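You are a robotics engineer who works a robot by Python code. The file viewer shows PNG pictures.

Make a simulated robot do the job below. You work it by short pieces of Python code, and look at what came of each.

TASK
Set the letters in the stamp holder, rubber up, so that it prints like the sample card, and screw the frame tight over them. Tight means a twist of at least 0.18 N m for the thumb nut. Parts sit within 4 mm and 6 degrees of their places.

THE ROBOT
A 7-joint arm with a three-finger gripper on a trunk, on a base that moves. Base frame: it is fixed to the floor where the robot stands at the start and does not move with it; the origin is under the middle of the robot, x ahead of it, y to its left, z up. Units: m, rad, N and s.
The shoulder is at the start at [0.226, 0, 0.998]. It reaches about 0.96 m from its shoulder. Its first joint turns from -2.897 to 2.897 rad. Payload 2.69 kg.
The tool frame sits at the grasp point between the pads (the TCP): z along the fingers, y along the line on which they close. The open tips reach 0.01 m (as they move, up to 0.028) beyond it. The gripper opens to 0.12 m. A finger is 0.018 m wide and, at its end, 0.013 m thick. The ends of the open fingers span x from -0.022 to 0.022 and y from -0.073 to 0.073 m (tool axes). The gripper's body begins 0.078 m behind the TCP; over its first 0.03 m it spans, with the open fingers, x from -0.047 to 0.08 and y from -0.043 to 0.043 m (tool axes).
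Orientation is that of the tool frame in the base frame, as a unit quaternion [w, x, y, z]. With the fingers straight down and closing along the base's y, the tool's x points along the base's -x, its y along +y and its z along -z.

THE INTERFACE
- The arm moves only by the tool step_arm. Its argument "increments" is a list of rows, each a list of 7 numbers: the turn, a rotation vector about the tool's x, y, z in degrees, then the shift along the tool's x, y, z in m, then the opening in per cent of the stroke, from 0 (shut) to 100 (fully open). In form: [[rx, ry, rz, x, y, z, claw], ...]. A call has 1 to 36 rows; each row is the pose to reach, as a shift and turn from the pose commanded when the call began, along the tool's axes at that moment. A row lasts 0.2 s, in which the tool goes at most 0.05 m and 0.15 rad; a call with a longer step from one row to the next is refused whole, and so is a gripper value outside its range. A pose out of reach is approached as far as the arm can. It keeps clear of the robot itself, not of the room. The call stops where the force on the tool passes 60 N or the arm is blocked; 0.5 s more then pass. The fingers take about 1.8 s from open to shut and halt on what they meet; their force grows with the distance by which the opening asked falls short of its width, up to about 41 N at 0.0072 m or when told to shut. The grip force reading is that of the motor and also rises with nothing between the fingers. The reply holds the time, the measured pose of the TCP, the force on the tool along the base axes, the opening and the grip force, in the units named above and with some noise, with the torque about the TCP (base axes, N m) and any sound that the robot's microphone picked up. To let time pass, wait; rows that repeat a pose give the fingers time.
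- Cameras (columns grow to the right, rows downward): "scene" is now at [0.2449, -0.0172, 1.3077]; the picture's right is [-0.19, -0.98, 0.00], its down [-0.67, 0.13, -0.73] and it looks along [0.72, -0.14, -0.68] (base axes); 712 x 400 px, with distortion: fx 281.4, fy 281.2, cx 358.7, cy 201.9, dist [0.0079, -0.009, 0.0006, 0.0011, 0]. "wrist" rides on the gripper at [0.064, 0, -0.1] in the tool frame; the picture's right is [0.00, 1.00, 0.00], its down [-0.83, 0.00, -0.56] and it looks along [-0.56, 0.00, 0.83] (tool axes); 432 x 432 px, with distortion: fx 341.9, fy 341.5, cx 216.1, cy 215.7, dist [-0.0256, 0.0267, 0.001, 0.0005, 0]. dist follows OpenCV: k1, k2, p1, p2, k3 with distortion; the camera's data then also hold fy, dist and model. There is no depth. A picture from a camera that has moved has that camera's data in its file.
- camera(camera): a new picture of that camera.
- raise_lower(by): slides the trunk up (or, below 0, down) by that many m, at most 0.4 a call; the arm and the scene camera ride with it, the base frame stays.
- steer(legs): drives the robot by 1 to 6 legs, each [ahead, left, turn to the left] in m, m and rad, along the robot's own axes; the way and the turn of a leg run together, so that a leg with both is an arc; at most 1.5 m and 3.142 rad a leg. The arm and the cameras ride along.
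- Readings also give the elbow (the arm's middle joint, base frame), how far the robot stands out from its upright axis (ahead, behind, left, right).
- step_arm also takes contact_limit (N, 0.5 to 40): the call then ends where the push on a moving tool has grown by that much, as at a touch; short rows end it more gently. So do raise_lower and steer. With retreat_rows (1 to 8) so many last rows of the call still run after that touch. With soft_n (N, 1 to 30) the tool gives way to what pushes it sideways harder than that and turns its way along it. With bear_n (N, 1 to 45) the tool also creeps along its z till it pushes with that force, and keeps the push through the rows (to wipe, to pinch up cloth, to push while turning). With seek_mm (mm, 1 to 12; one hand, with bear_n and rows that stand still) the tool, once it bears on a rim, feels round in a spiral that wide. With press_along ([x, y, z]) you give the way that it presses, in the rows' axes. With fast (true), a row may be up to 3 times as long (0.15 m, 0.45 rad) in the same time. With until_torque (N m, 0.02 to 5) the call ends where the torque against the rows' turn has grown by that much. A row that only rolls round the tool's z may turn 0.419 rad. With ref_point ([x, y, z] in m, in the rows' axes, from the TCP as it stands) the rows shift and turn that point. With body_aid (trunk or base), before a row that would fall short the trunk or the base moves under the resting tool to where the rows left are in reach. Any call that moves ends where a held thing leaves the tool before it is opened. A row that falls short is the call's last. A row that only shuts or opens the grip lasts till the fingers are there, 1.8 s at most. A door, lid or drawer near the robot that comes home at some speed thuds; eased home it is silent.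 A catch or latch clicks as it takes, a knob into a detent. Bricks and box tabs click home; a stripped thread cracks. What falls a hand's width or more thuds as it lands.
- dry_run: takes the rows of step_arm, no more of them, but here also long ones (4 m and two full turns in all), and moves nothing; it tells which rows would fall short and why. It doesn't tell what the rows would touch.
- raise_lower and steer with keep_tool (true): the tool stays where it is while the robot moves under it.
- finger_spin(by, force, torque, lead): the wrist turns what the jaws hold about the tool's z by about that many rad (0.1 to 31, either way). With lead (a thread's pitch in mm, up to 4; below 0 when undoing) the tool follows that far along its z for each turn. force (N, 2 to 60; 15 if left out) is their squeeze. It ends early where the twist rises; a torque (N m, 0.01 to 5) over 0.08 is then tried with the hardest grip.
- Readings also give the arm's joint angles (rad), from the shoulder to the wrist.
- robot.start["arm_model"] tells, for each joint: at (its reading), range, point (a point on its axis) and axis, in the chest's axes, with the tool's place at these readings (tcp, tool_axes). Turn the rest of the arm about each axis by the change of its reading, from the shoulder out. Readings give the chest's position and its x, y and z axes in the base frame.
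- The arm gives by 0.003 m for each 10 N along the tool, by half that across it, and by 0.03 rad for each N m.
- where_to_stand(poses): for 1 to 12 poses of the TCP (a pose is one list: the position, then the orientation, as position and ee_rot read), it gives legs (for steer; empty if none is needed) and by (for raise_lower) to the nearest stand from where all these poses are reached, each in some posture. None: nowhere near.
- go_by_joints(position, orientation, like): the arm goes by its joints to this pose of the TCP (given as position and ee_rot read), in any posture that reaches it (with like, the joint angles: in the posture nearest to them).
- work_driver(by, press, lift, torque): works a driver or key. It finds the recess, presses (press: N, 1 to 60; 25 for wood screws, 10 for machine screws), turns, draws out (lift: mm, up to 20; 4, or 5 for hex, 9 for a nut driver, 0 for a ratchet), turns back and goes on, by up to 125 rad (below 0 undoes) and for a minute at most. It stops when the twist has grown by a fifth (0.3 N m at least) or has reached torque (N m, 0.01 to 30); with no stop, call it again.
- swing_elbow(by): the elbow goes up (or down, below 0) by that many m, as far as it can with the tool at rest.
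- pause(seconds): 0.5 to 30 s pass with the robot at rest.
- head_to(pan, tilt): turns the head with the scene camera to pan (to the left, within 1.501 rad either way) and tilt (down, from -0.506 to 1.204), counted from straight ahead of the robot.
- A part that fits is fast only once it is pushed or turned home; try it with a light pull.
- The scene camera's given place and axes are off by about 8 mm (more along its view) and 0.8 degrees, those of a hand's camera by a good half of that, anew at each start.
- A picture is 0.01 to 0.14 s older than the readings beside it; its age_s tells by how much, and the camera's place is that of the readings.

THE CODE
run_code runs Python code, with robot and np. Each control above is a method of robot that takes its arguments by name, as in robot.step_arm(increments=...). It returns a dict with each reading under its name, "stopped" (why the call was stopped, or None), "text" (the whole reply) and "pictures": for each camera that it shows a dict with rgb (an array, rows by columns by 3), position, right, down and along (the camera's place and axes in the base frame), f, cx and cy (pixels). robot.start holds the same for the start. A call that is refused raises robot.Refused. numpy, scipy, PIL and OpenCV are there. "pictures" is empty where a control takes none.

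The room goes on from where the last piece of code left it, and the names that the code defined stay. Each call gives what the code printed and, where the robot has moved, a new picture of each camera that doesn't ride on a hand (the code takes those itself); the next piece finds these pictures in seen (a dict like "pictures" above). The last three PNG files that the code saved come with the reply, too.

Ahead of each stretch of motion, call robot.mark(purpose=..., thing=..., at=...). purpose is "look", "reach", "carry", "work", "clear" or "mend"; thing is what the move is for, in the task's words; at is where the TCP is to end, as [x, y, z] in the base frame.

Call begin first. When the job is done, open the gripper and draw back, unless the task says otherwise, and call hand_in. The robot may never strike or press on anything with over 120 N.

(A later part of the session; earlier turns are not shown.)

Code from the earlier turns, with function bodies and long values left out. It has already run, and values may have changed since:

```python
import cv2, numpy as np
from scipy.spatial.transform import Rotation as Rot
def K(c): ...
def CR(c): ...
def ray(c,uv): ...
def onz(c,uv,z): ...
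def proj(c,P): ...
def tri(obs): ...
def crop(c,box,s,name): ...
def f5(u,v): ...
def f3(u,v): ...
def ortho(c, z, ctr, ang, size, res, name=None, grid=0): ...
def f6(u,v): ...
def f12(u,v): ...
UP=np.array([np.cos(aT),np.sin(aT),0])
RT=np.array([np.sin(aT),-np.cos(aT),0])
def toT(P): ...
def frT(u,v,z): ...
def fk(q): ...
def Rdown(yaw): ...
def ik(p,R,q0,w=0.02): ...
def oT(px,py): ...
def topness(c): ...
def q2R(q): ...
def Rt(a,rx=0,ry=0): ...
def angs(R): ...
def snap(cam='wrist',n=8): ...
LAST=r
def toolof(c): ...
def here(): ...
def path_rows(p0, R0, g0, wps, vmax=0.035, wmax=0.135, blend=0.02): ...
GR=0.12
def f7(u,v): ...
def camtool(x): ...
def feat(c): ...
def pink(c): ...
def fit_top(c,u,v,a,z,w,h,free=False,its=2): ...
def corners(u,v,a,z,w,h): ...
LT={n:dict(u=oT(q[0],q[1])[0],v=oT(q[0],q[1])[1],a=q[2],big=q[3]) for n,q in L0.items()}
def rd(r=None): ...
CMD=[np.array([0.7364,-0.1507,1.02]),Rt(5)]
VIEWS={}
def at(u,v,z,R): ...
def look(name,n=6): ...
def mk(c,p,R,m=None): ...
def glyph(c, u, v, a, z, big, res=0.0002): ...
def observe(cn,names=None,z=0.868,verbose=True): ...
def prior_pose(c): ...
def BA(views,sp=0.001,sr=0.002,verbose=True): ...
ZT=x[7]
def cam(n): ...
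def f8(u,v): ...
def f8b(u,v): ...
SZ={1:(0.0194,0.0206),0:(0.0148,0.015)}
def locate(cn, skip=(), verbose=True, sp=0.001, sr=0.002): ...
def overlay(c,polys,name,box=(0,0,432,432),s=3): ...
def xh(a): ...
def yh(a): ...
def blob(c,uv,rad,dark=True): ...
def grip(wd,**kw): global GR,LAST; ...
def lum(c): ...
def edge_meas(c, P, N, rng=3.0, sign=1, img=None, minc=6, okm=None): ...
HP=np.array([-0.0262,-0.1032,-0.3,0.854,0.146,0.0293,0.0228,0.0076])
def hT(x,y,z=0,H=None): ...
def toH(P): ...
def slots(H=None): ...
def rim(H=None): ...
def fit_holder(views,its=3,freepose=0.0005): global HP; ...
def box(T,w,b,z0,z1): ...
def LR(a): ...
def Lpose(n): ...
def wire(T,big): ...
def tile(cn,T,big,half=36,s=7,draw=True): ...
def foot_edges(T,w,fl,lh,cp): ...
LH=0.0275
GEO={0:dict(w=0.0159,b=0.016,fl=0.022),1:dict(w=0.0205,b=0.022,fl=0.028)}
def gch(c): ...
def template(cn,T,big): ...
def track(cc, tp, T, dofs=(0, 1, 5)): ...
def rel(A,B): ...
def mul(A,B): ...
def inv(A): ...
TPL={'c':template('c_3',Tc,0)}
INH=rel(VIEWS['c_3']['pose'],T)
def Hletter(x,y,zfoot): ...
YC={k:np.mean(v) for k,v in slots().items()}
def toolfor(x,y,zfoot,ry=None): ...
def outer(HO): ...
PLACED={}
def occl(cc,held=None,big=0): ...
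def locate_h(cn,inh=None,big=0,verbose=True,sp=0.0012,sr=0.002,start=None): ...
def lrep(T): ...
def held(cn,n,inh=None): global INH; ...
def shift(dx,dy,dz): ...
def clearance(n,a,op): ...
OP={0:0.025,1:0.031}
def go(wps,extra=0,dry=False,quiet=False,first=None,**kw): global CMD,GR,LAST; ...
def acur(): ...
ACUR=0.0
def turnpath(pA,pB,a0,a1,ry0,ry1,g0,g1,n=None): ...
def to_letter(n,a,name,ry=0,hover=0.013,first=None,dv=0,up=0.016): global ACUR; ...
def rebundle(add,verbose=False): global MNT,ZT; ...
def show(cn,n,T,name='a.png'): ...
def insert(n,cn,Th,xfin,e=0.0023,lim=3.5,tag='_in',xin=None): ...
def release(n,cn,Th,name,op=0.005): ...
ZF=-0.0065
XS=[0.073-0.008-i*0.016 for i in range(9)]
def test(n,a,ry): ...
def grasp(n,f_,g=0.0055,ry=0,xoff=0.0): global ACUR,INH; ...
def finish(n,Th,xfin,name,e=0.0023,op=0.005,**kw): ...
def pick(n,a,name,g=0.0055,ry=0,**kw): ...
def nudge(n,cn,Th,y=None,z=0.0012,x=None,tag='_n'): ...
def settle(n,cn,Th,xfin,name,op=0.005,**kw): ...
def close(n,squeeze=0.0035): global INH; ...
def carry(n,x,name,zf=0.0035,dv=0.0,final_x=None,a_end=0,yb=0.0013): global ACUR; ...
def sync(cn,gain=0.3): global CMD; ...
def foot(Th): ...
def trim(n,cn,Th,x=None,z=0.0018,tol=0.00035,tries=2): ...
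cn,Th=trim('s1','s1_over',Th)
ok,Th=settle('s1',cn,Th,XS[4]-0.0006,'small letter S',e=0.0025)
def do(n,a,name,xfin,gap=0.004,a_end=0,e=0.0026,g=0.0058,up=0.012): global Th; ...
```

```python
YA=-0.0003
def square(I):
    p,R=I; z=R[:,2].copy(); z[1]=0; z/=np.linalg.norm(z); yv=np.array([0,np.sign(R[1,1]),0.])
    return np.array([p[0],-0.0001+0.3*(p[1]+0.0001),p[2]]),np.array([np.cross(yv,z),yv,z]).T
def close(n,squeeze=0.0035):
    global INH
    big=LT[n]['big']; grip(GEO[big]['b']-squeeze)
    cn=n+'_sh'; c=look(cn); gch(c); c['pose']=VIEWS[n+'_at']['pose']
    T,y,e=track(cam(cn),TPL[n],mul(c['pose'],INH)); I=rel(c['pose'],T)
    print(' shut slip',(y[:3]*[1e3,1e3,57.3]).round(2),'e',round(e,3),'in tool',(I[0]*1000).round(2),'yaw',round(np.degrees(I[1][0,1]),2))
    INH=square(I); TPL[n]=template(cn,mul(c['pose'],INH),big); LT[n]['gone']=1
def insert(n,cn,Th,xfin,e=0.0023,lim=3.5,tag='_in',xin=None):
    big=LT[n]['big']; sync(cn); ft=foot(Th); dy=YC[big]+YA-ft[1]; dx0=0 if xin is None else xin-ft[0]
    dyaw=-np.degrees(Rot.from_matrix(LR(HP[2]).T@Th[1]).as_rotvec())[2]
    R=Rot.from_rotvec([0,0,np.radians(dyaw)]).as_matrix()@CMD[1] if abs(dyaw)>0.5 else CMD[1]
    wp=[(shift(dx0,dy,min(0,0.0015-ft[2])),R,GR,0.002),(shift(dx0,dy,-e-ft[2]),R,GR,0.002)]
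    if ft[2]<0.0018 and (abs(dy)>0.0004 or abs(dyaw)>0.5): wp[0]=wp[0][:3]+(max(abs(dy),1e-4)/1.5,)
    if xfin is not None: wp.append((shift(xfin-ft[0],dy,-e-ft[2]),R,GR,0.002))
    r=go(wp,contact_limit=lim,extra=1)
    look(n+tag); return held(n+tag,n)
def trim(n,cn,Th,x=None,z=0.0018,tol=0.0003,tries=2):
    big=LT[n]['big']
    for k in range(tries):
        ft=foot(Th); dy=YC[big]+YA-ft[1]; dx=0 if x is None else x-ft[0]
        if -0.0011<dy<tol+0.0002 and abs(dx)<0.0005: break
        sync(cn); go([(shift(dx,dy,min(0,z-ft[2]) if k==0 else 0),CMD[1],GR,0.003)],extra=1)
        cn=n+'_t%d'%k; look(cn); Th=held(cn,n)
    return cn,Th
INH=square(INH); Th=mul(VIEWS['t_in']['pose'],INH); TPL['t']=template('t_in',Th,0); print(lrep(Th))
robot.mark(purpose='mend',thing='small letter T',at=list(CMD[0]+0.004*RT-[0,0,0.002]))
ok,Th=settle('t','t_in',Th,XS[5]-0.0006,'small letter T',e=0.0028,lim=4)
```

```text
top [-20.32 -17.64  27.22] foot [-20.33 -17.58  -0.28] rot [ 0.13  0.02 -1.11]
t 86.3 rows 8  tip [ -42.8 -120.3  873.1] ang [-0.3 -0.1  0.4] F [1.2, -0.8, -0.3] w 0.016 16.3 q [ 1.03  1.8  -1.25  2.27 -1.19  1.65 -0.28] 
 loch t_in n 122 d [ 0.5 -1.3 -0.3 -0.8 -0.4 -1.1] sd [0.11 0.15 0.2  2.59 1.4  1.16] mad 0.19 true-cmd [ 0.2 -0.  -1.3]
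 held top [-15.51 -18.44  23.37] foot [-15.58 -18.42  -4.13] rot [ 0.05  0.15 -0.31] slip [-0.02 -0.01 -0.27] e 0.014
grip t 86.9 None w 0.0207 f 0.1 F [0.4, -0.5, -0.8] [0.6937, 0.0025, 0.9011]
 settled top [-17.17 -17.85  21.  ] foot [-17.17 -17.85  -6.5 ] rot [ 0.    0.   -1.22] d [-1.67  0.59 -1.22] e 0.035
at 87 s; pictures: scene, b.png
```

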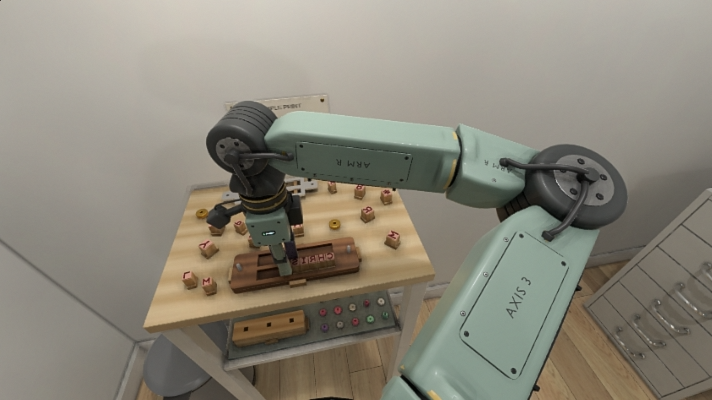

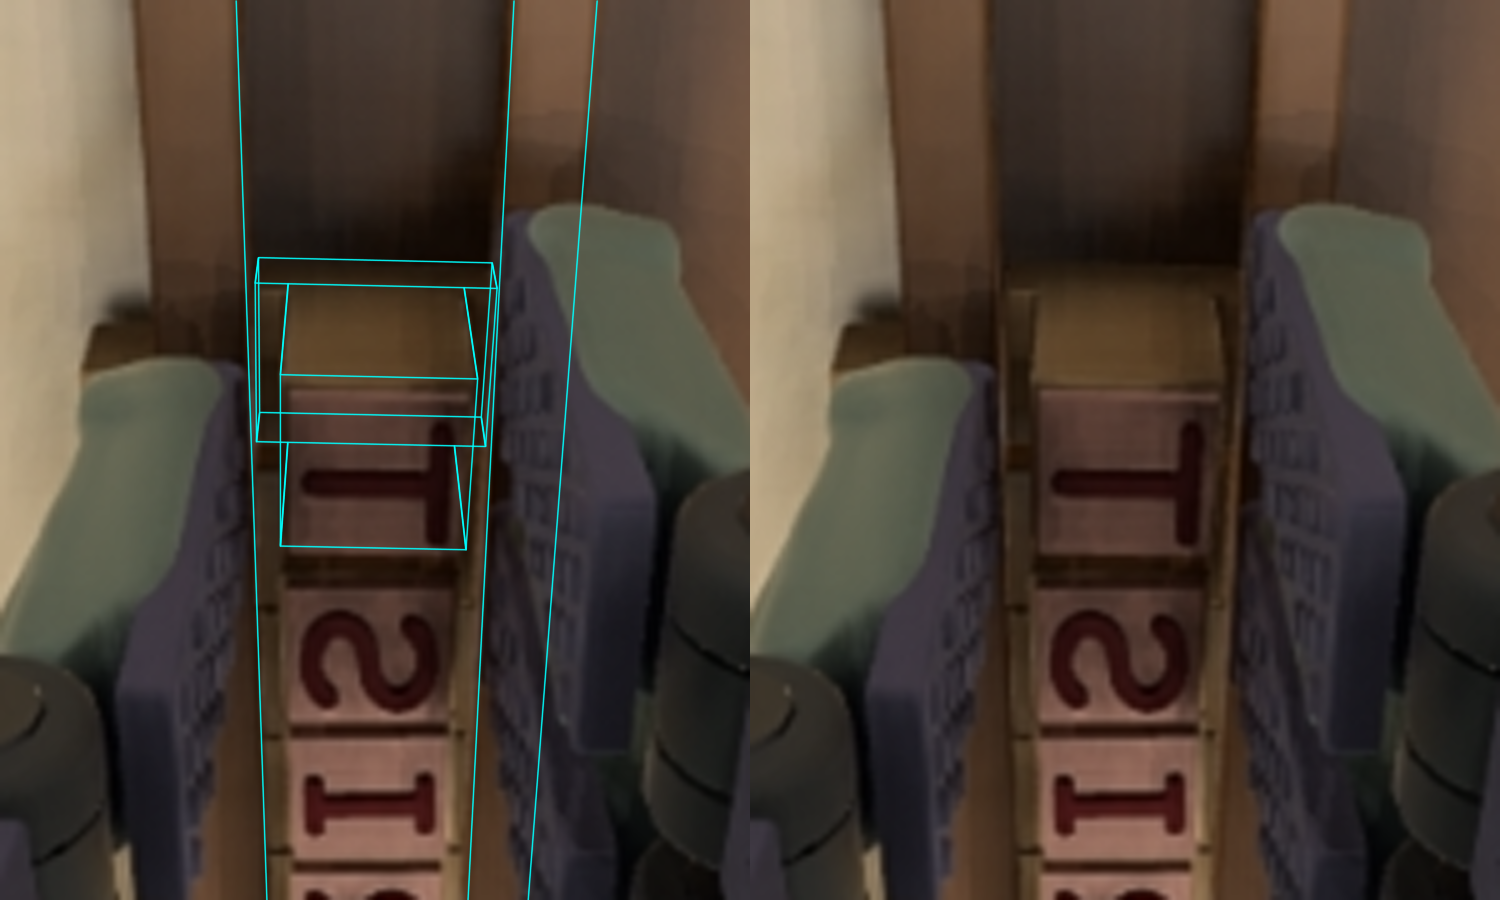

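```python
OP[0]=0.023; print(clearance('m',7.7,0.023))
do('m',7.7,'small letter M',XS[6]-0.0006,gap=0.0045)
```

```text
(np.float64(4.0), 'xL')
t 89.1 rows 8  tip [-182.8 -120.8  877.4] ang [ 8.  -0.3 -0.2] F [0.5, 0.6, -0.6] w 0.0228 0.1 q [ 0.6   1.89 -1.34  2.13 -1.18  1.59 -0.15] 
 loc m_pre ['m', 'xL'] d [-0.9 -1.2 -1.2  0.1  0.2  0.5] res [ 0.3 -0.1 -0.4 -0.1] true-cmd [-0.5  0.7 -0.9]
 letter m d 0.1 -0.1 a 7.8 wh 15.53 15.37 rms 0.09 vis 1.01
t 90.4 rows 5  tip [-183.4 -122.6  860.4] ang [ 7.9 -0.2 -0.3] F [-0.1, -0.4, 0.7] w 0.0228 0.0 q [ 0.59  1.88 -1.38  2.15 -1.22  1.56 -0.14] 
 loc m_at ['m', 'xL'] d [-1.  -0.8 -1.2  0.   0.2  0.6] res [ 0.3 -0.  -0.3 -0.1] true-cmd [-1.2 -0.4  0.5]
 at: in tool [-1.16 -0.01 22.69] depth 5.31 yaw -0.43 wh 15.98 15.33
grip t 91.2 None w 0.016 f 15.6 F [-0.4, -0.5, -0.1] [0.7702, 0.1208, 0.8884]
 shut slip [ 0.14 -0.13  0.89] e 0.035 in tool [-1.3  -0.13 22.69] yaw 0.46
t 93.3 rows 10  tip [ -62.2 -120.   880.3] ang [-0.3  0.  -0.2] F [-0.7, -0.3, -0.1] w 0.016 14.9 q [ 0.96  1.83 -1.25  2.25 -1.17  1.65 -0.24] 
 loch m_over n 110 d [-1.3 -1.2  0.1 -0.3  0.5 -0.8] sd [0.18 0.13 0.22 2.01 1.33 1.05] mad 0.15 true-cmd [ 0.7 -0.4 -0.1]
 held top [-35.34 -16.92  30.95] foot [-35.4  -16.94   3.45] rot [-0.03  0.13 -1.27] slip [ 0.11  0.18 -1.25] e 0.041
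t 93.9 rows 2  tip [ -62.4 -122.3  879.8] ang [-0.3 -0.1 -0.2] F [-0.1, -0.1, -0.3] w 0.016 16.2 q [ 0.96  1.83 -1.25  2.26 -1.18  1.65 -0.23] 
 loch m_t0 n 111 d [ 0.2 -0.3 -0.  -0.2  0.7 -0.6] sd [0.13 0.13 0.22 1.96 1.33 1.14] mad 0.18 true-cmd [ 1.  -0.2  0.3]
 held top [-34.36 -18.5   29.56] foot [-34.43 -18.45   2.06] rot [ 0.1   0.14 -1.14] slip [ 0.   -0.01  0.17] e 0.041
t 95.4 rows 6  tip [ -60.  -119.6  875. ] ang [ 0.7 -0.1 -0. ] F [-0.3, -0.1, -0.5] w 0.016 15.2 q [ 0.97  1.82 -1.26  2.26 -1.19  1.65 -0.26] 
 loch m_in n 111 d [-0.1 -1.6 -0.3 -0.3 -1.2 -1.1] sd [0.21 0.12 0.21 2.01 1.49 1.08] mad 0.17 true-cmd [-0.   0.3  0.2]
 held top [-31.6  -18.09  25.14] foot [-31.69 -18.07  -2.36] rot [ 0.06  0.19 -0.2 ] slip [-0.01  0.01 -0.06] e 0.041
grip t 96.0 None w 0.0204 f 0.1 F [0.6, 0.0, 0.0] [0.7038, 0.0165, 0.903]
 settled top [-32.03 -18.17  21.  ] foot [-32.03 -18.17  -6.5 ] rot [ 0.    0.   -0.37] d [-0.43 -0.07 -0.37] e 0.043
at 96 s; pictures: scene, a.png, b.png
```

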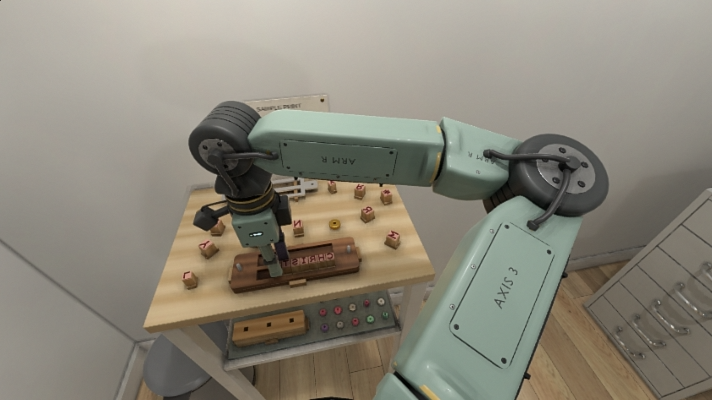

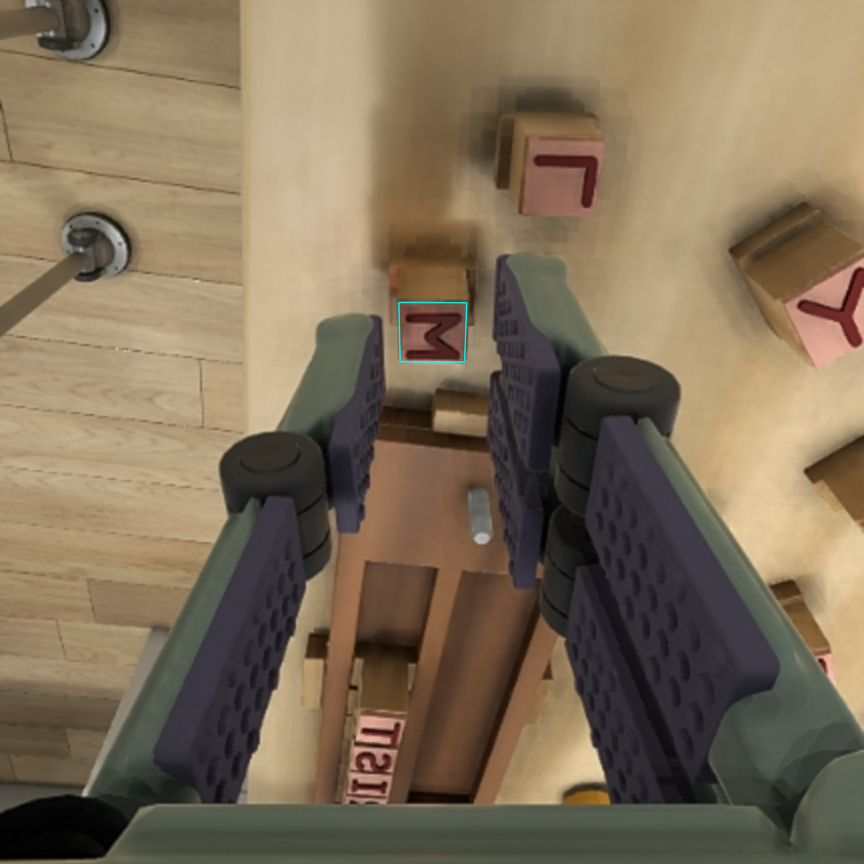

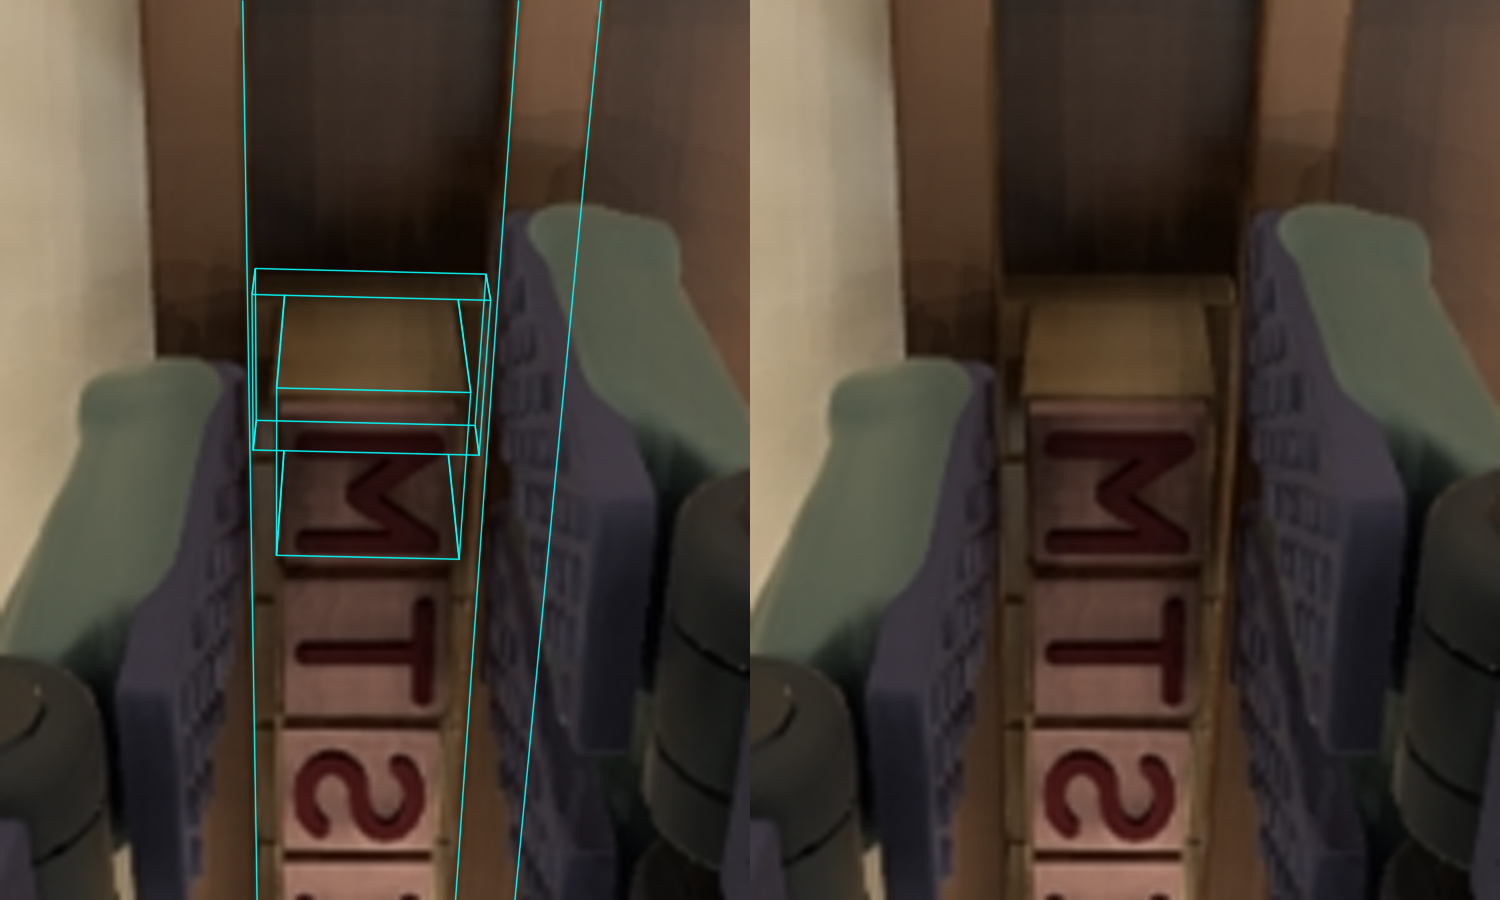

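```python
def held(cn,n):
    global INH
    big=LT[n]['big']; locate_h(cn,INH,big)
    Tt,y,e=track(cam(cn),TPL[n],mul(VIEWS[cn]['pose'],INH)); INH=square(rel(VIEWS[cn]['pose'],Tt)); Th=mul(VIEWS[cn]['pose'],INH)
    print(' held',lrep(Th),'slip',(y[:3]*[1e3,1e3,57.3]).round(2),'e',round(e,3))
    assert abs(y[1])<0.0008 and abs(y[2])<0.06 and abs(y[0])<0.001,'moved in the hand'
    return Th
OP[0]=0.025
do('a',20.2,'small letter A',XS[7]+0.0001,gap=0.0045)
```

```text
t 98.5 rows 12  tip [ 71.  109.5 877.5] ang [20.3  0.   0. ] F [0.5, 0.1, -0.4] w 0.0249 0.0 q [ 0.83  1.77 -1.44  1.44 -1.39  1.73 -1.3 ] 
 loc a_pre ['F1', 'a'] d [-1.   0.4 -0.3  0.1 -0.1 -0.6] res [-0.2 -0.   0.2 -0.1] true-cmd [-1.3  2.6 -1. ]
 letter a d 0.2 -0.0 a 20.2 wh 15.39 15.01 rms 0.08 vis 1.01
t 99.8 rows 5  tip [ 72.4 106.6 859.5] ang [20.2 -0.2  0.1] F [0.5, -0.3, -0.2] w 0.0249 0.1 q [ 0.85  1.75 -1.45  1.48 -1.4   1.7  -1.29] 
 loc a_at ['F1', 'a'] d [-0.2 -0.4 -0.  -0.1  0.1  0.4] res [ 0.1  0.1 -0.1 -0.1] true-cmd [ 0.3 -1.5  0.7]
 at: in tool [-0.34  1.51 22.94] depth 5.06 yaw -0.06 wh 15.69 15.33
grip t 100.5 None w 0.0158 f 12.5 F [0.1, -0.5, 0.6] [0.8182, -0.2195, 0.8877]
 shut slip [-0.09 -1.57 -0.08] e 0.027 in tool [-0.24 -0.06 22.94] yaw -0.14
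t 103.6 rows 15  tip [ -76.2 -119.8  882.7] ang [-0.3  0.2 -0. ] F [-0.8, -0.4, -0.9] w 0.0158 15.5 q [ 0.94  1.9  -1.29  2.24 -1.14  1.58 -0.23] 
 loch a_over n 101 d [-1.6 -1.6 -0.4  0.2 -0.6 -2.8] sd [0.15 0.14 0.24 1.96 1.29 1.16] mad 0.12 true-cmd [-0.1 -0.9  1.4]
 held top [-51.44 -17.75  32.36] foot [-51.38 -17.85   4.86] rot [-0.23 -0.12 -0.12] slip [-0.   -0.08  0.09] e 0.028
t 105.4 rows 8  tip [ -73.7 -120.9  873.3] ang [-0.3  0.1 -0. ] F [0.4, 0.4, -0.5] w 0.0158 16.1 q [ 0.95  1.89 -1.3   2.25 -1.16  1.57 -0.24] 
 loch a_in n 113 d [-0.6 -1.1 -0.  -0.5 -1.   1. ] sd [0.16 0.13 0.22 2.23 1.31 1.  ] mad 0.18 true-cmd [-0.  -0.1 -0.9]
 held top [-46.96 -18.25  23.97] foot [-46.9  -18.3   -3.53] rot [-0.11 -0.14  0.02] slip [ 0.01 -0.04  0.04] e 0.027
grip t 106.0 None w 0.0204 f 0.0 F [0.4, -0.8, 0.0] [0.7105, 0.0284, 0.9013]
 settled top [-47.14 -18.47  21.  ] foot [-47.14 -18.47  -6.5 ] rot [ 0.    0.   -0.18] d [-0.17 -0.22 -0.18] e 0.026
at 106 s; pictures: scene, a.png, b.png
```

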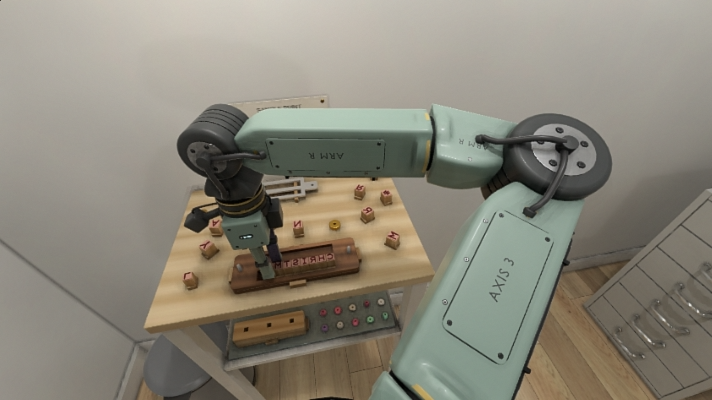

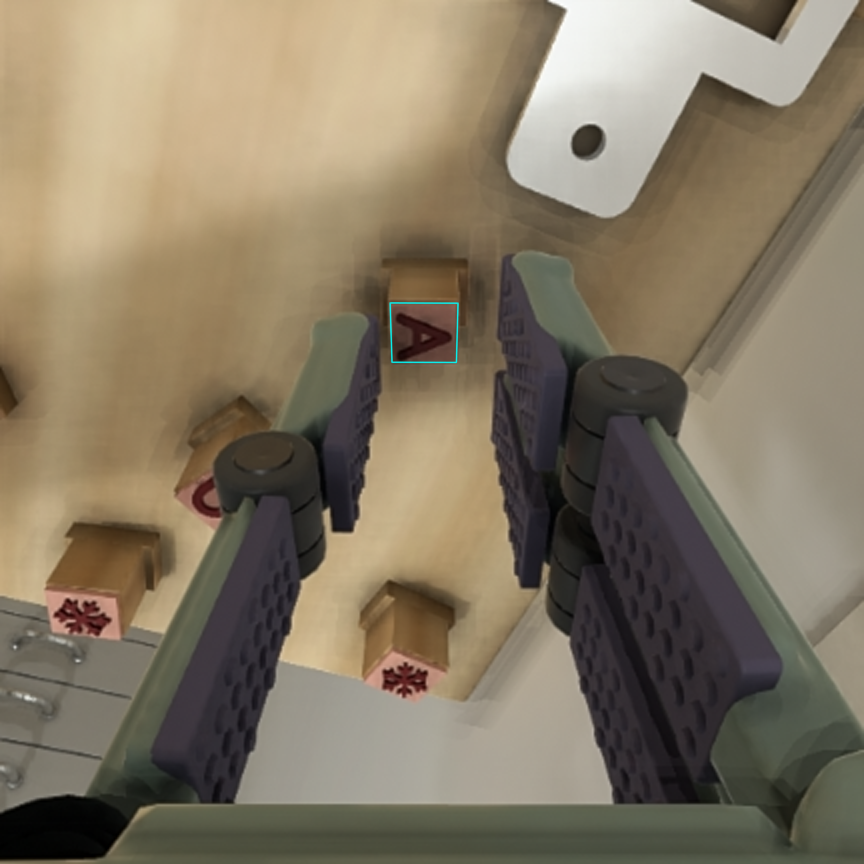

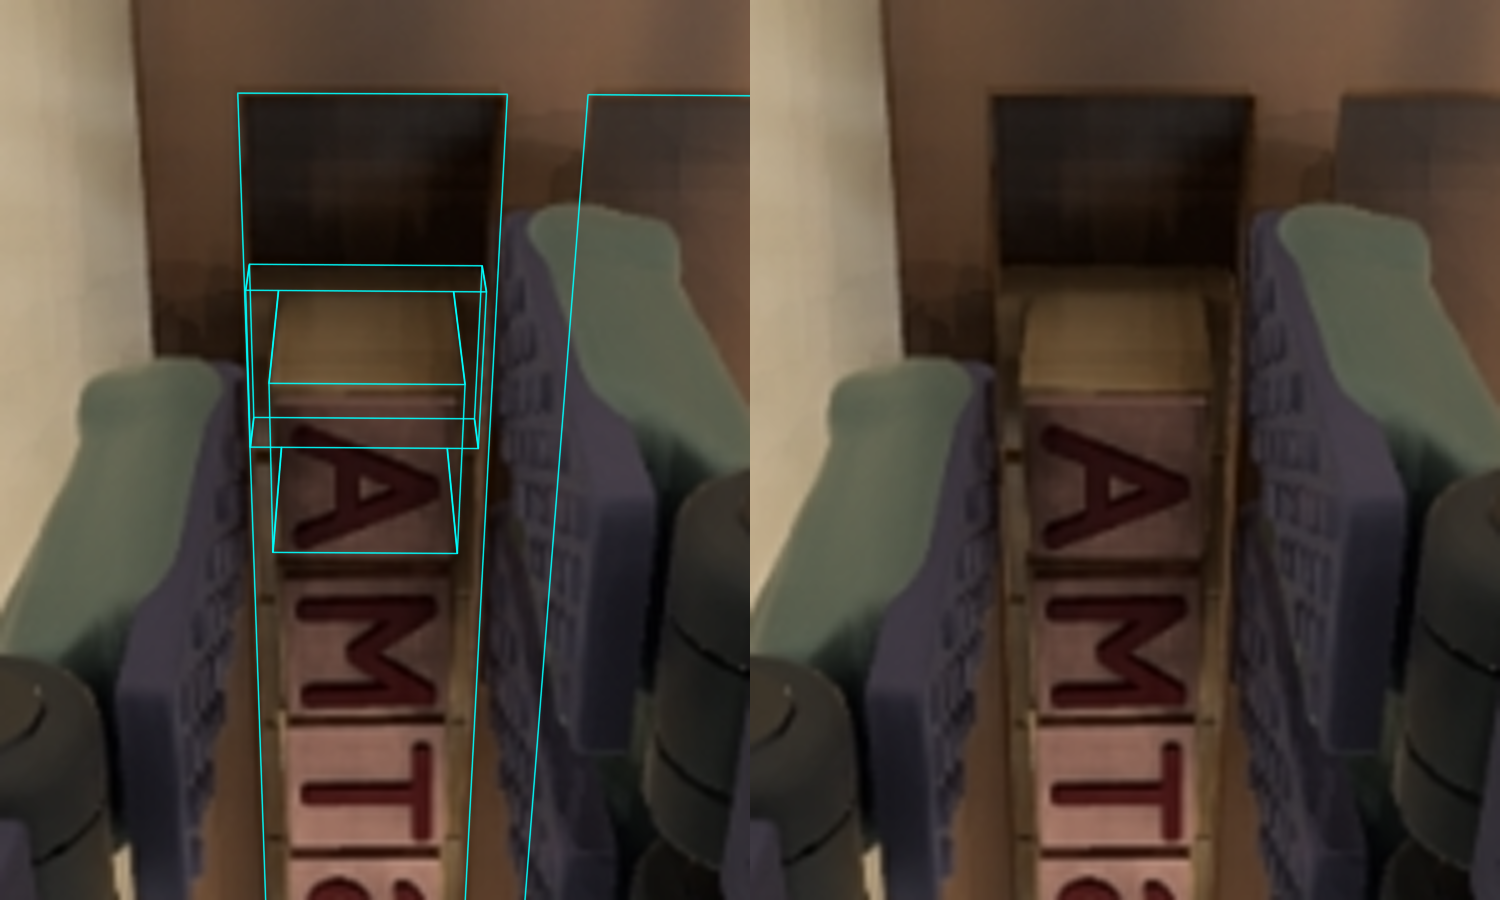

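```python
if pick('s2',68.4,'small letter S',up=0.012,g=0.0058):
    Th=carry('s2',-0.0675,'small letter S',final_x=-0.064,zf=0.004)
    cn,Th=trim('s2','s2_over',Th,x=-0.0640,z=0.002)
    show(cn,'s2',Th,'b.png')
```

```text
t 108.9 rows 13  tip [-108.7  -31.4  877.9] ang [68.6  0.3 -0.3] F [-0.4, 0.2, 0.0] w 0.0239 0.0 q [ 0.72  1.8  -1.35  1.95 -1.28  1.69 -1.52] 
 loc s2_pre ['s2', 'xN'] d [-0.9 -0.4 -0.7 -0.1  0.1  1.1] res [-0.2 -0.4  0.3  0.3] true-cmd [-0.4  0.1 -0.2]
 letter s2 d -0.0 0.3 a 69.7 wh 15.41 15.16 rms 0.06 vis 0.99
t 110.1 rows 5  tip [-108.8  -31.7  859.2] ang [69.7  0.   0.2] F [0.2, 0.5, -1.0] w 0.0239 0.0 q [ 0.72  1.77 -1.38  1.96 -1.31  1.66 -1.53] 
 loc s2_at ['s2'] d [-1.2 -1.3 -0.8  0.1  0.  -0. ] res [ 0.1 -0.2] true-cmd [-0.1  0.1 -0.3]
 at: in tool [-0.05 -0.13 21.88] depth 6.12 yaw 0.19 wh 15.35 15.23
grip t 111.2 None w 0.016 f 15.8 F [-0.4, 0.5, 0.2] [0.8044, 0.0082, 0.8871]
 shut slip [ 0.14  0.03 -0.17] e 0.022 in tool [-0.19 -0.1  21.88] yaw 0.01
t 114.6 rows 16  tip [ -91.4 -120.1  880.6] ang [-0.2 -0.1  0.4] F [1.0, 0.3, 0.1] w 0.016 15.8 q [ 0.89  1.87 -1.28  2.22 -1.16  1.6  -0.19] 
 loch s2_over n 89 d [-0.8 -1.4 -0.2 -0.3 -2.7  1.3] sd [0.23 0.15 0.31 2.07 1.64 1.06] mad 0.13 true-cmd [ 1.2 -0.2  0.2]
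 held top [-66.41 -16.85  31.72] foot [-66.43 -16.8    4.22] rot [0.1  0.04 0.13] slip [-0.06 -0.01 -0.98] e 0.033
t 115.3 rows 3  tip [ -90.2 -122.2  878.7] ang [-0.  -0.1  0.3] F [-0.3, 0.4, -0.3] w 0.016 15.9 q [ 0.9   1.87 -1.28  2.24 -1.16  1.6  -0.19] 
 loch s2_t0 n 90 d [-0.7 -0.7  0.6 -0.2 -0.7 -1.7] sd [0.23 0.14 0.28 1.99 1.38 1.1 ] mad 0.14 true-cmd [-0.3 -0.4  0.8]
 held top [-64.29 -18.79  30.26] foot [-64.33 -18.73   2.76] rot [0.12 0.1  0.17] slip [ 0.02 -0.01 -0.67] e 0.031
at 115 s; pictures: scene, a.png, b.png
```

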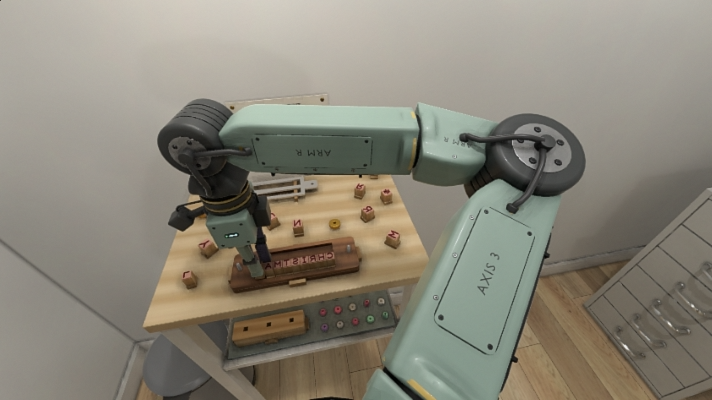

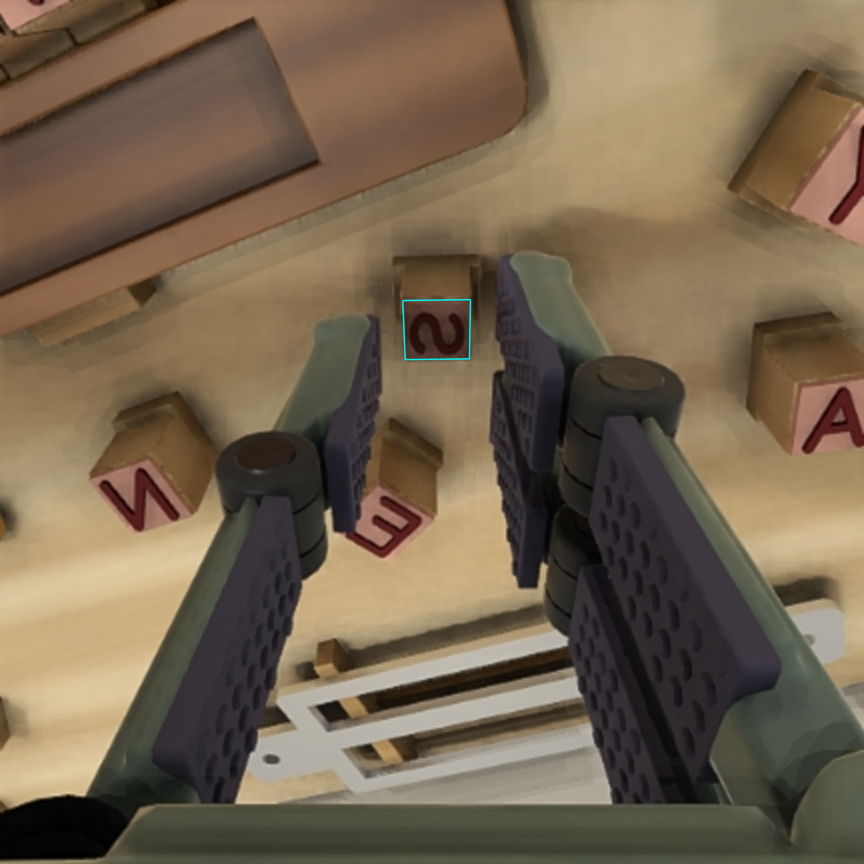

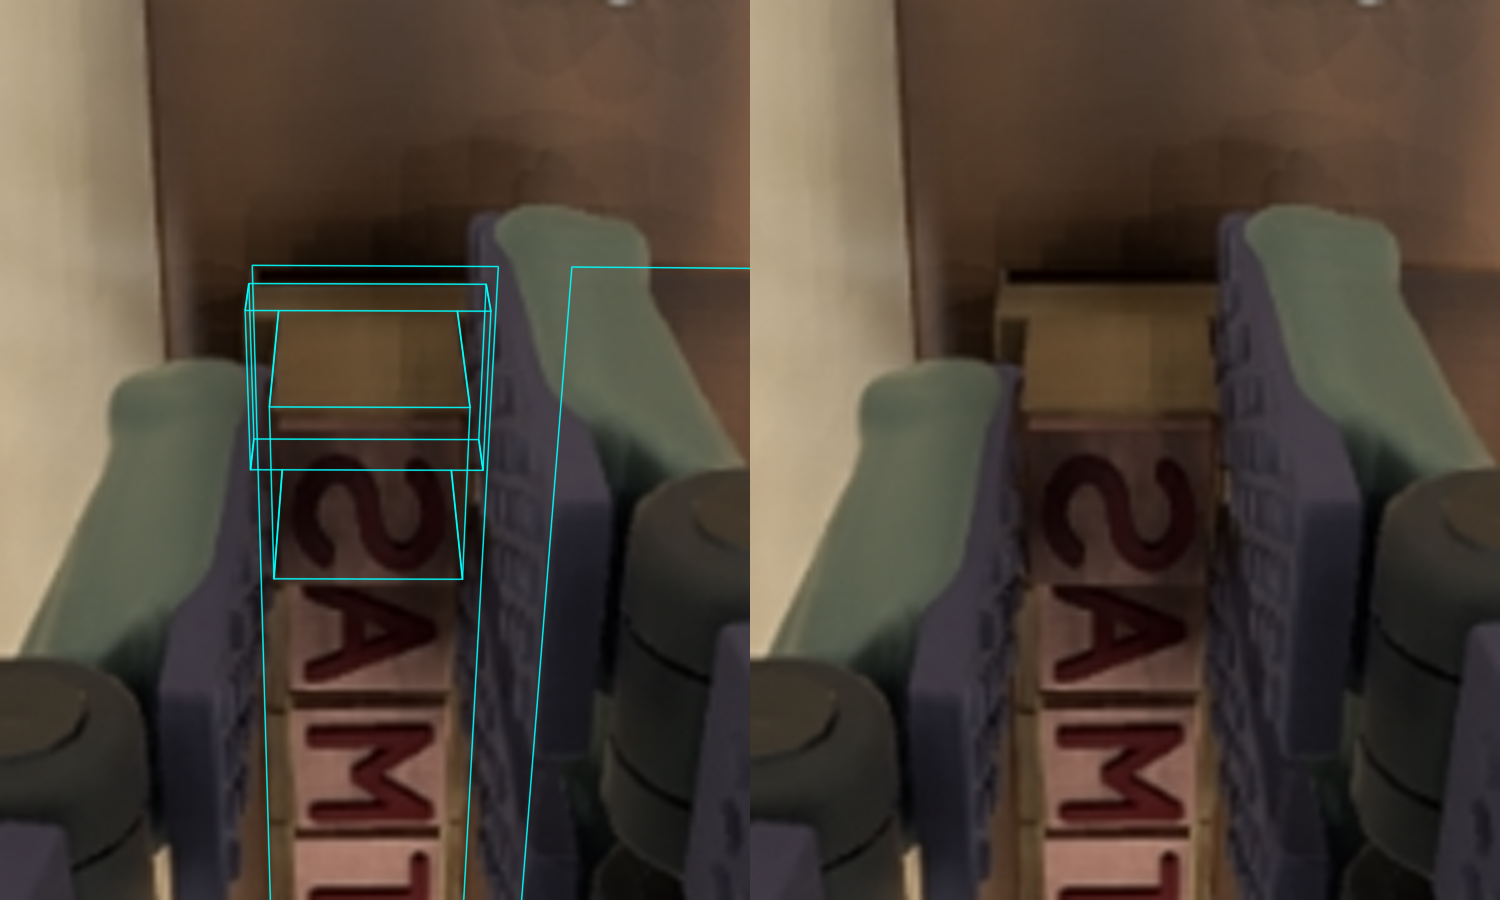

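```python
YA=-0.0001
ok,Th=settle('s2',cn,Th,None,'small letter S',e=0.0022,xin=-0.0637)
YA=-0.0003
```

```text
t 116.5 rows 5  tip [ -90.2 -121.   871.7] ang [-0.1 -0.1  0.3] F [0.2, -0.5, 0.4] w 0.016 15.6 q [ 0.89  1.86 -1.29  2.24 -1.17  1.59 -0.19] 
 loch s2_in n 92 d [-1.  -1.3  0.6 -0.1 -1.2 -0.4] sd [0.21 0.13 0.28 1.95 1.45 0.96] mad 0.11 true-cmd [-0.9  0.2 -0.9]
 held top [-64.52 -17.94  24.43] foot [-64.55 -17.9   -3.07] rot [0.09 0.06 0.2 ] slip [-0.03 -0.01 -0.93] e 0.034
grip t 117.5 None w 0.0203 f 0.0 F [0.3, -0.1, 0.2] [0.7195, 0.0421, 0.8997]
 settled top [-65.36 -18.45  21.  ] foot [-65.36 -18.45  -6.5 ] rot [ 0.    0.   -1.09] d [-0.84 -0.51 -1.09] e 0.041
at 118 s; pictures: scene, b.png
```

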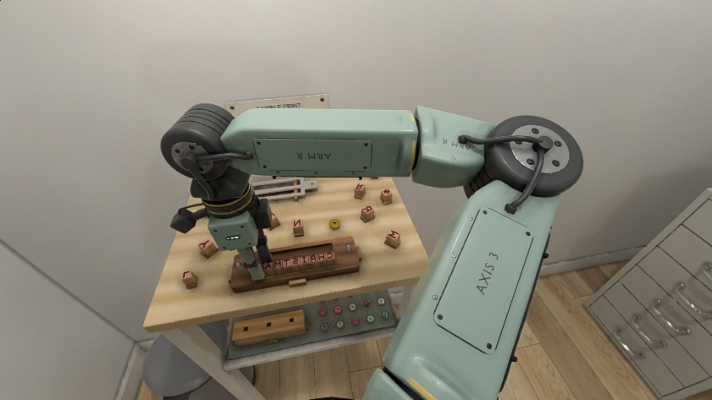

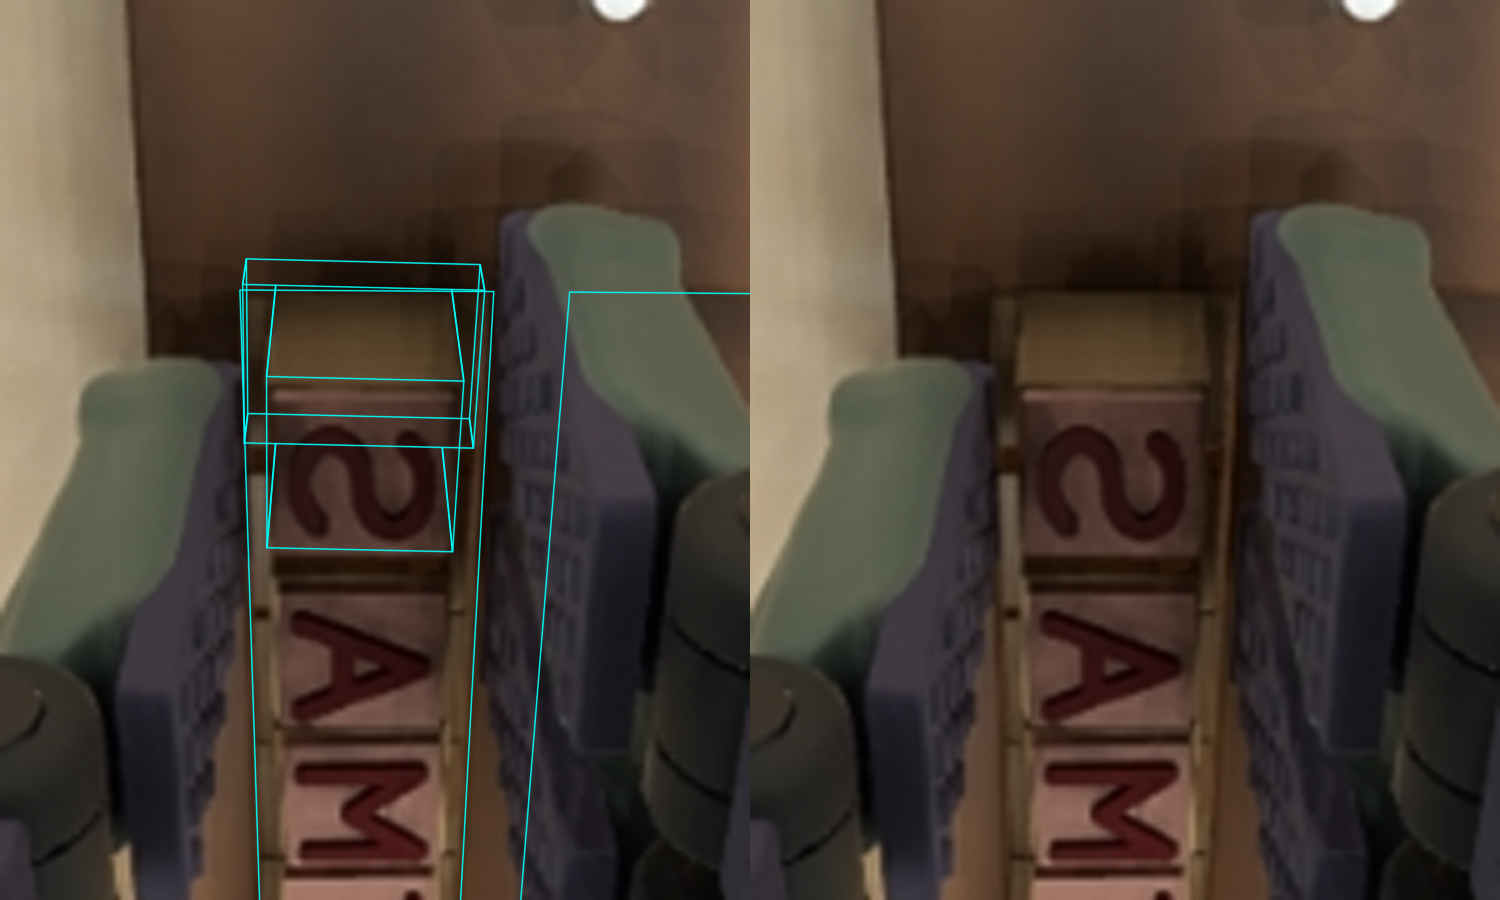

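```python
GEO[1]['w']=0.02057; XB=[0.073-0.02057*(i+0.5) for i in range(7)]
for i,n in enumerate(['c','h','r','i','s1','t','m','a']): PLACED[n]=Hletter(XS[i],YC[0],ZF)
f_=to_letter('F1',-13.5,'snowflake',ry=15,dv=-0.008,up=0.012)
S4=snap('scene'); crop(S4,(280,30,480,230),5,'b.png')
```

```text
t 120.7 rows 15  tip [190.4 137.6 882.8] ang [-13.7   0.2  15.1] F [-0.5, -0.2, -0.5] w 0.0307 0.0 q [ 0.95  1.69 -1.35  1.13 -1.31  1.71 -1.11] 
 loc F1_pre ['R2', 'F1', 'F2'] d [-0.8 -0.3 -1.  -0.1  0.2  0.4] res [ 0.3 -0.1 -0.4 -0.3 -0.   0.3] true-cmd [ 1.6  1.7 -1.5]
 letter F1 d 0.2 0.2 a -12.5 wh 19.53 21.31 rms 0.06 vis 1.00
at 121 s; pictures: scene, a.png, b.png
```

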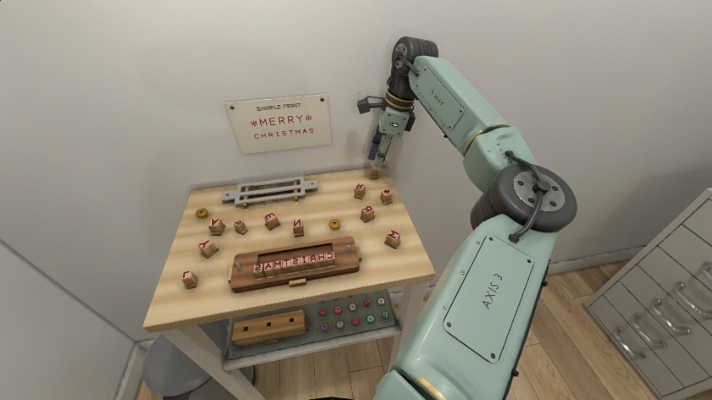

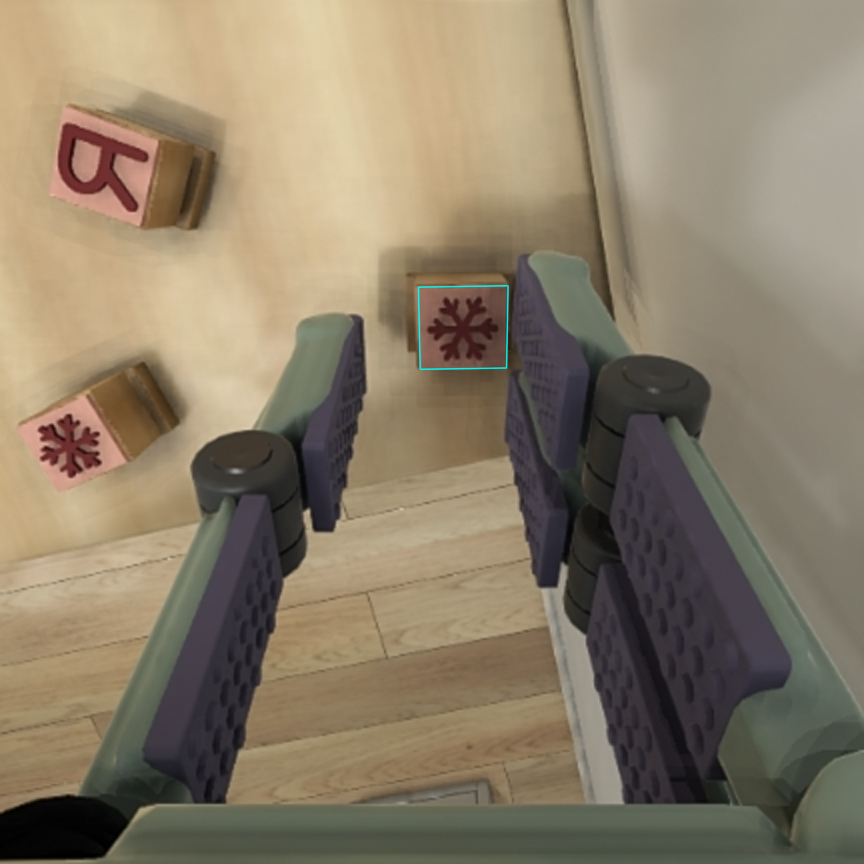

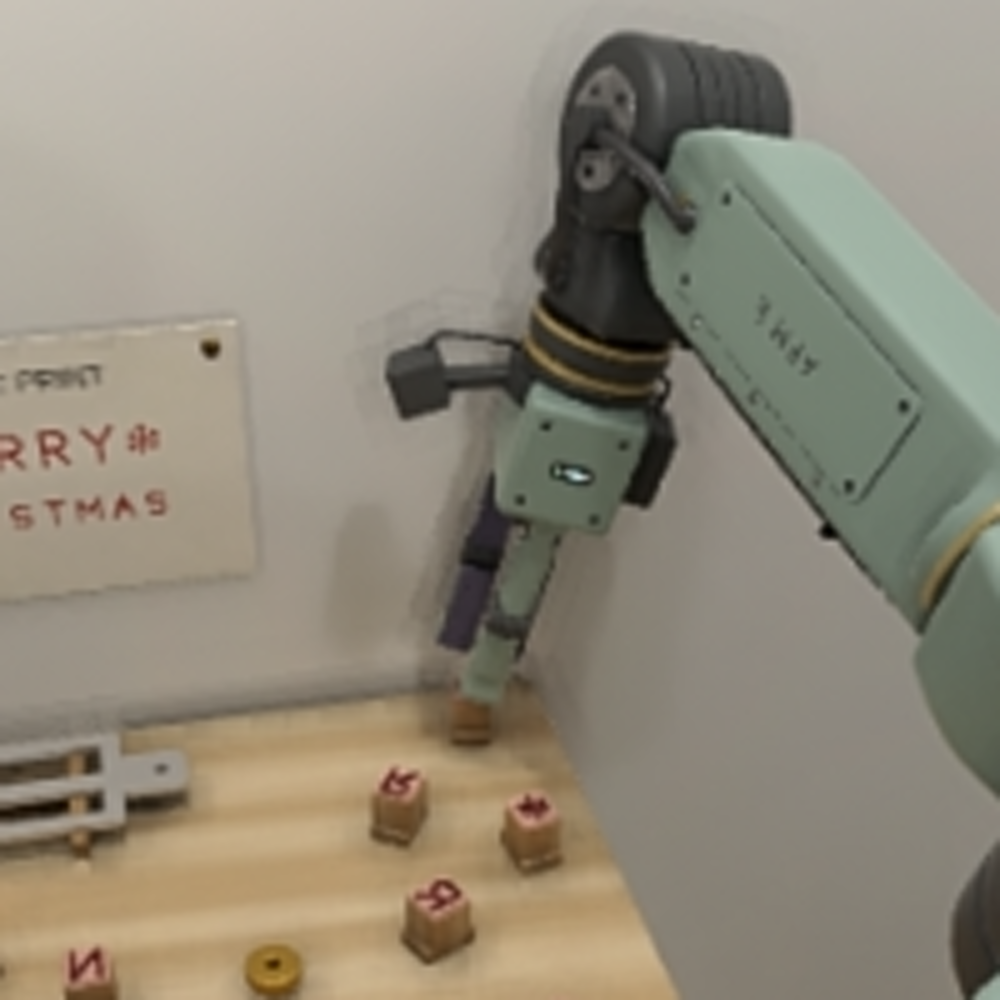

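```python
SZ[1]=(0.0195,0.021)
T=grasp('F1',f_,g=0.006,ry=15); close('F1')
assert abs(LAST['gripper_width']-0.022)<0.001
Th=carry('F1',XB[0]-0.003,'snowflake',dv=-0.006,final_x=XB[0]); show('F1_over','F1',Th,'b.png')
```

```text
t 122.0 rows 6 STOP stopped in row 3: the force on the tool changed by as much as was aske tip [189.4 142.1 876.1] ang [-12.9  -0.2  15.1] F [-2.8, 1.3, 0.7] w 0.0307 0.1 q [ 0.94  1.68 -1.36  1.12 -1.32  1.7  -1.13] 
Traceback (most recent call last):
  File "code58", line 3, in <module>
    T=grasp('F1',f_,g=0.006,ry=15); close('F1')
  File "code40", line 9, in grasp
    assert not r['stopped']
           ^^^^^^^^^^^^^^^^
AssertionError
at 122 s; pictures: scene
```

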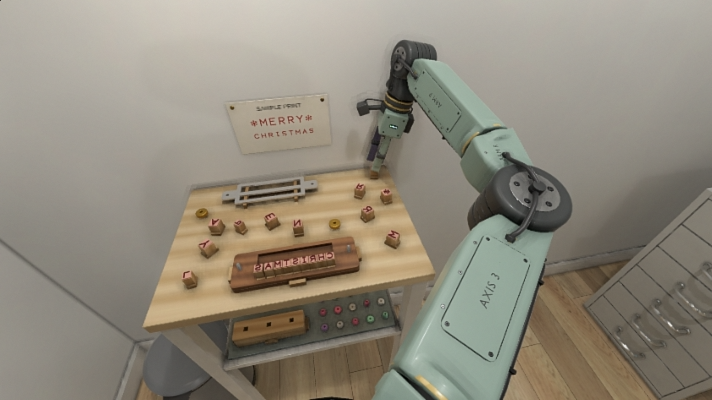

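```python
print(LAST['text'])
r=robot.pause(seconds=1.0); LAST=r; print(r['force'],r['wrist_torque'])
F=np.array(r['force']);Tq=np.array(r['wrist_torque']); Ft=np.array([F@RT,F@UP,F[2]]);Tt=np.array([Tq@RT,Tq@UP,Tq[2]]); print(Ft,Tt,np.cross(Ft,Tt)/(Ft@Ft))
c=look('F1_w'); locate('F1_w'); print(toT(c['pose'][0]),angs(c['pose'][1])); crop(c,(0,0,432,432),2,'a.png')
S4=snap('scene'); crop(S4,(330,30,450,190),7,'b.png')
```

```text
t: 122.0
position: [0.7773, -0.3414, 0.9031]
ee_rot: [-0.046, 0.921, 0.365, 0.124]
force: [-2.8, 1.3, 0.7]
wrist_torque: [-0.2, -0.25, -0.03]
gripper_width: 0.0307
gripper_force: 0.1
joint angles: [0.942, 1.681, -1.358, 1.117, -1.321, 1.696, -1.129]
elbow: [0.4277, -0.2063, 1.044]
joints allow a turn about the tool's z of: [4.363, -1.745]
trunk travel left (down, up): [-0.576, 0.037]
robot x, y, heading: [0.196, 0.278, -0.602]
stands out: [0.869, 0.306, 0.306, 0.333]
chest position: [0.3015, 0.2042, 0.9995]
chest axes: [[0.8224, -0.569, 0.0002], [0.569, 0.8224, 0.0], [-0.0002, 0.0001, 1.0]]
head pan, tilt: [-0.192, 0.75]
stopped in row 3: the force on the tool changed by as much as was asked; the commanded pose now lies on the row's line, as far along as the tool got
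[-6.7, 4.1, 2.4] [-0.47, -0.63, -0.06]
[ 0.3201 -7.8484  2.4   ] [ 0.785  -0.0401 -0.06  ] [0.0084 0.0282 0.0911]
 loc F1_w ['R2', 'F1'] d [-0.7  0.5 -1.4 -0.2 -0.2  0.2] res [ 0.1  0.1 -0.1 -0.2] true-cmd [-1.4  0.3 -1.2]
[0.196  0.1414 0.9032] [-12.9994  -0.6223  15.2832]
at 123 s; pictures: scene, a.png, b.png
```

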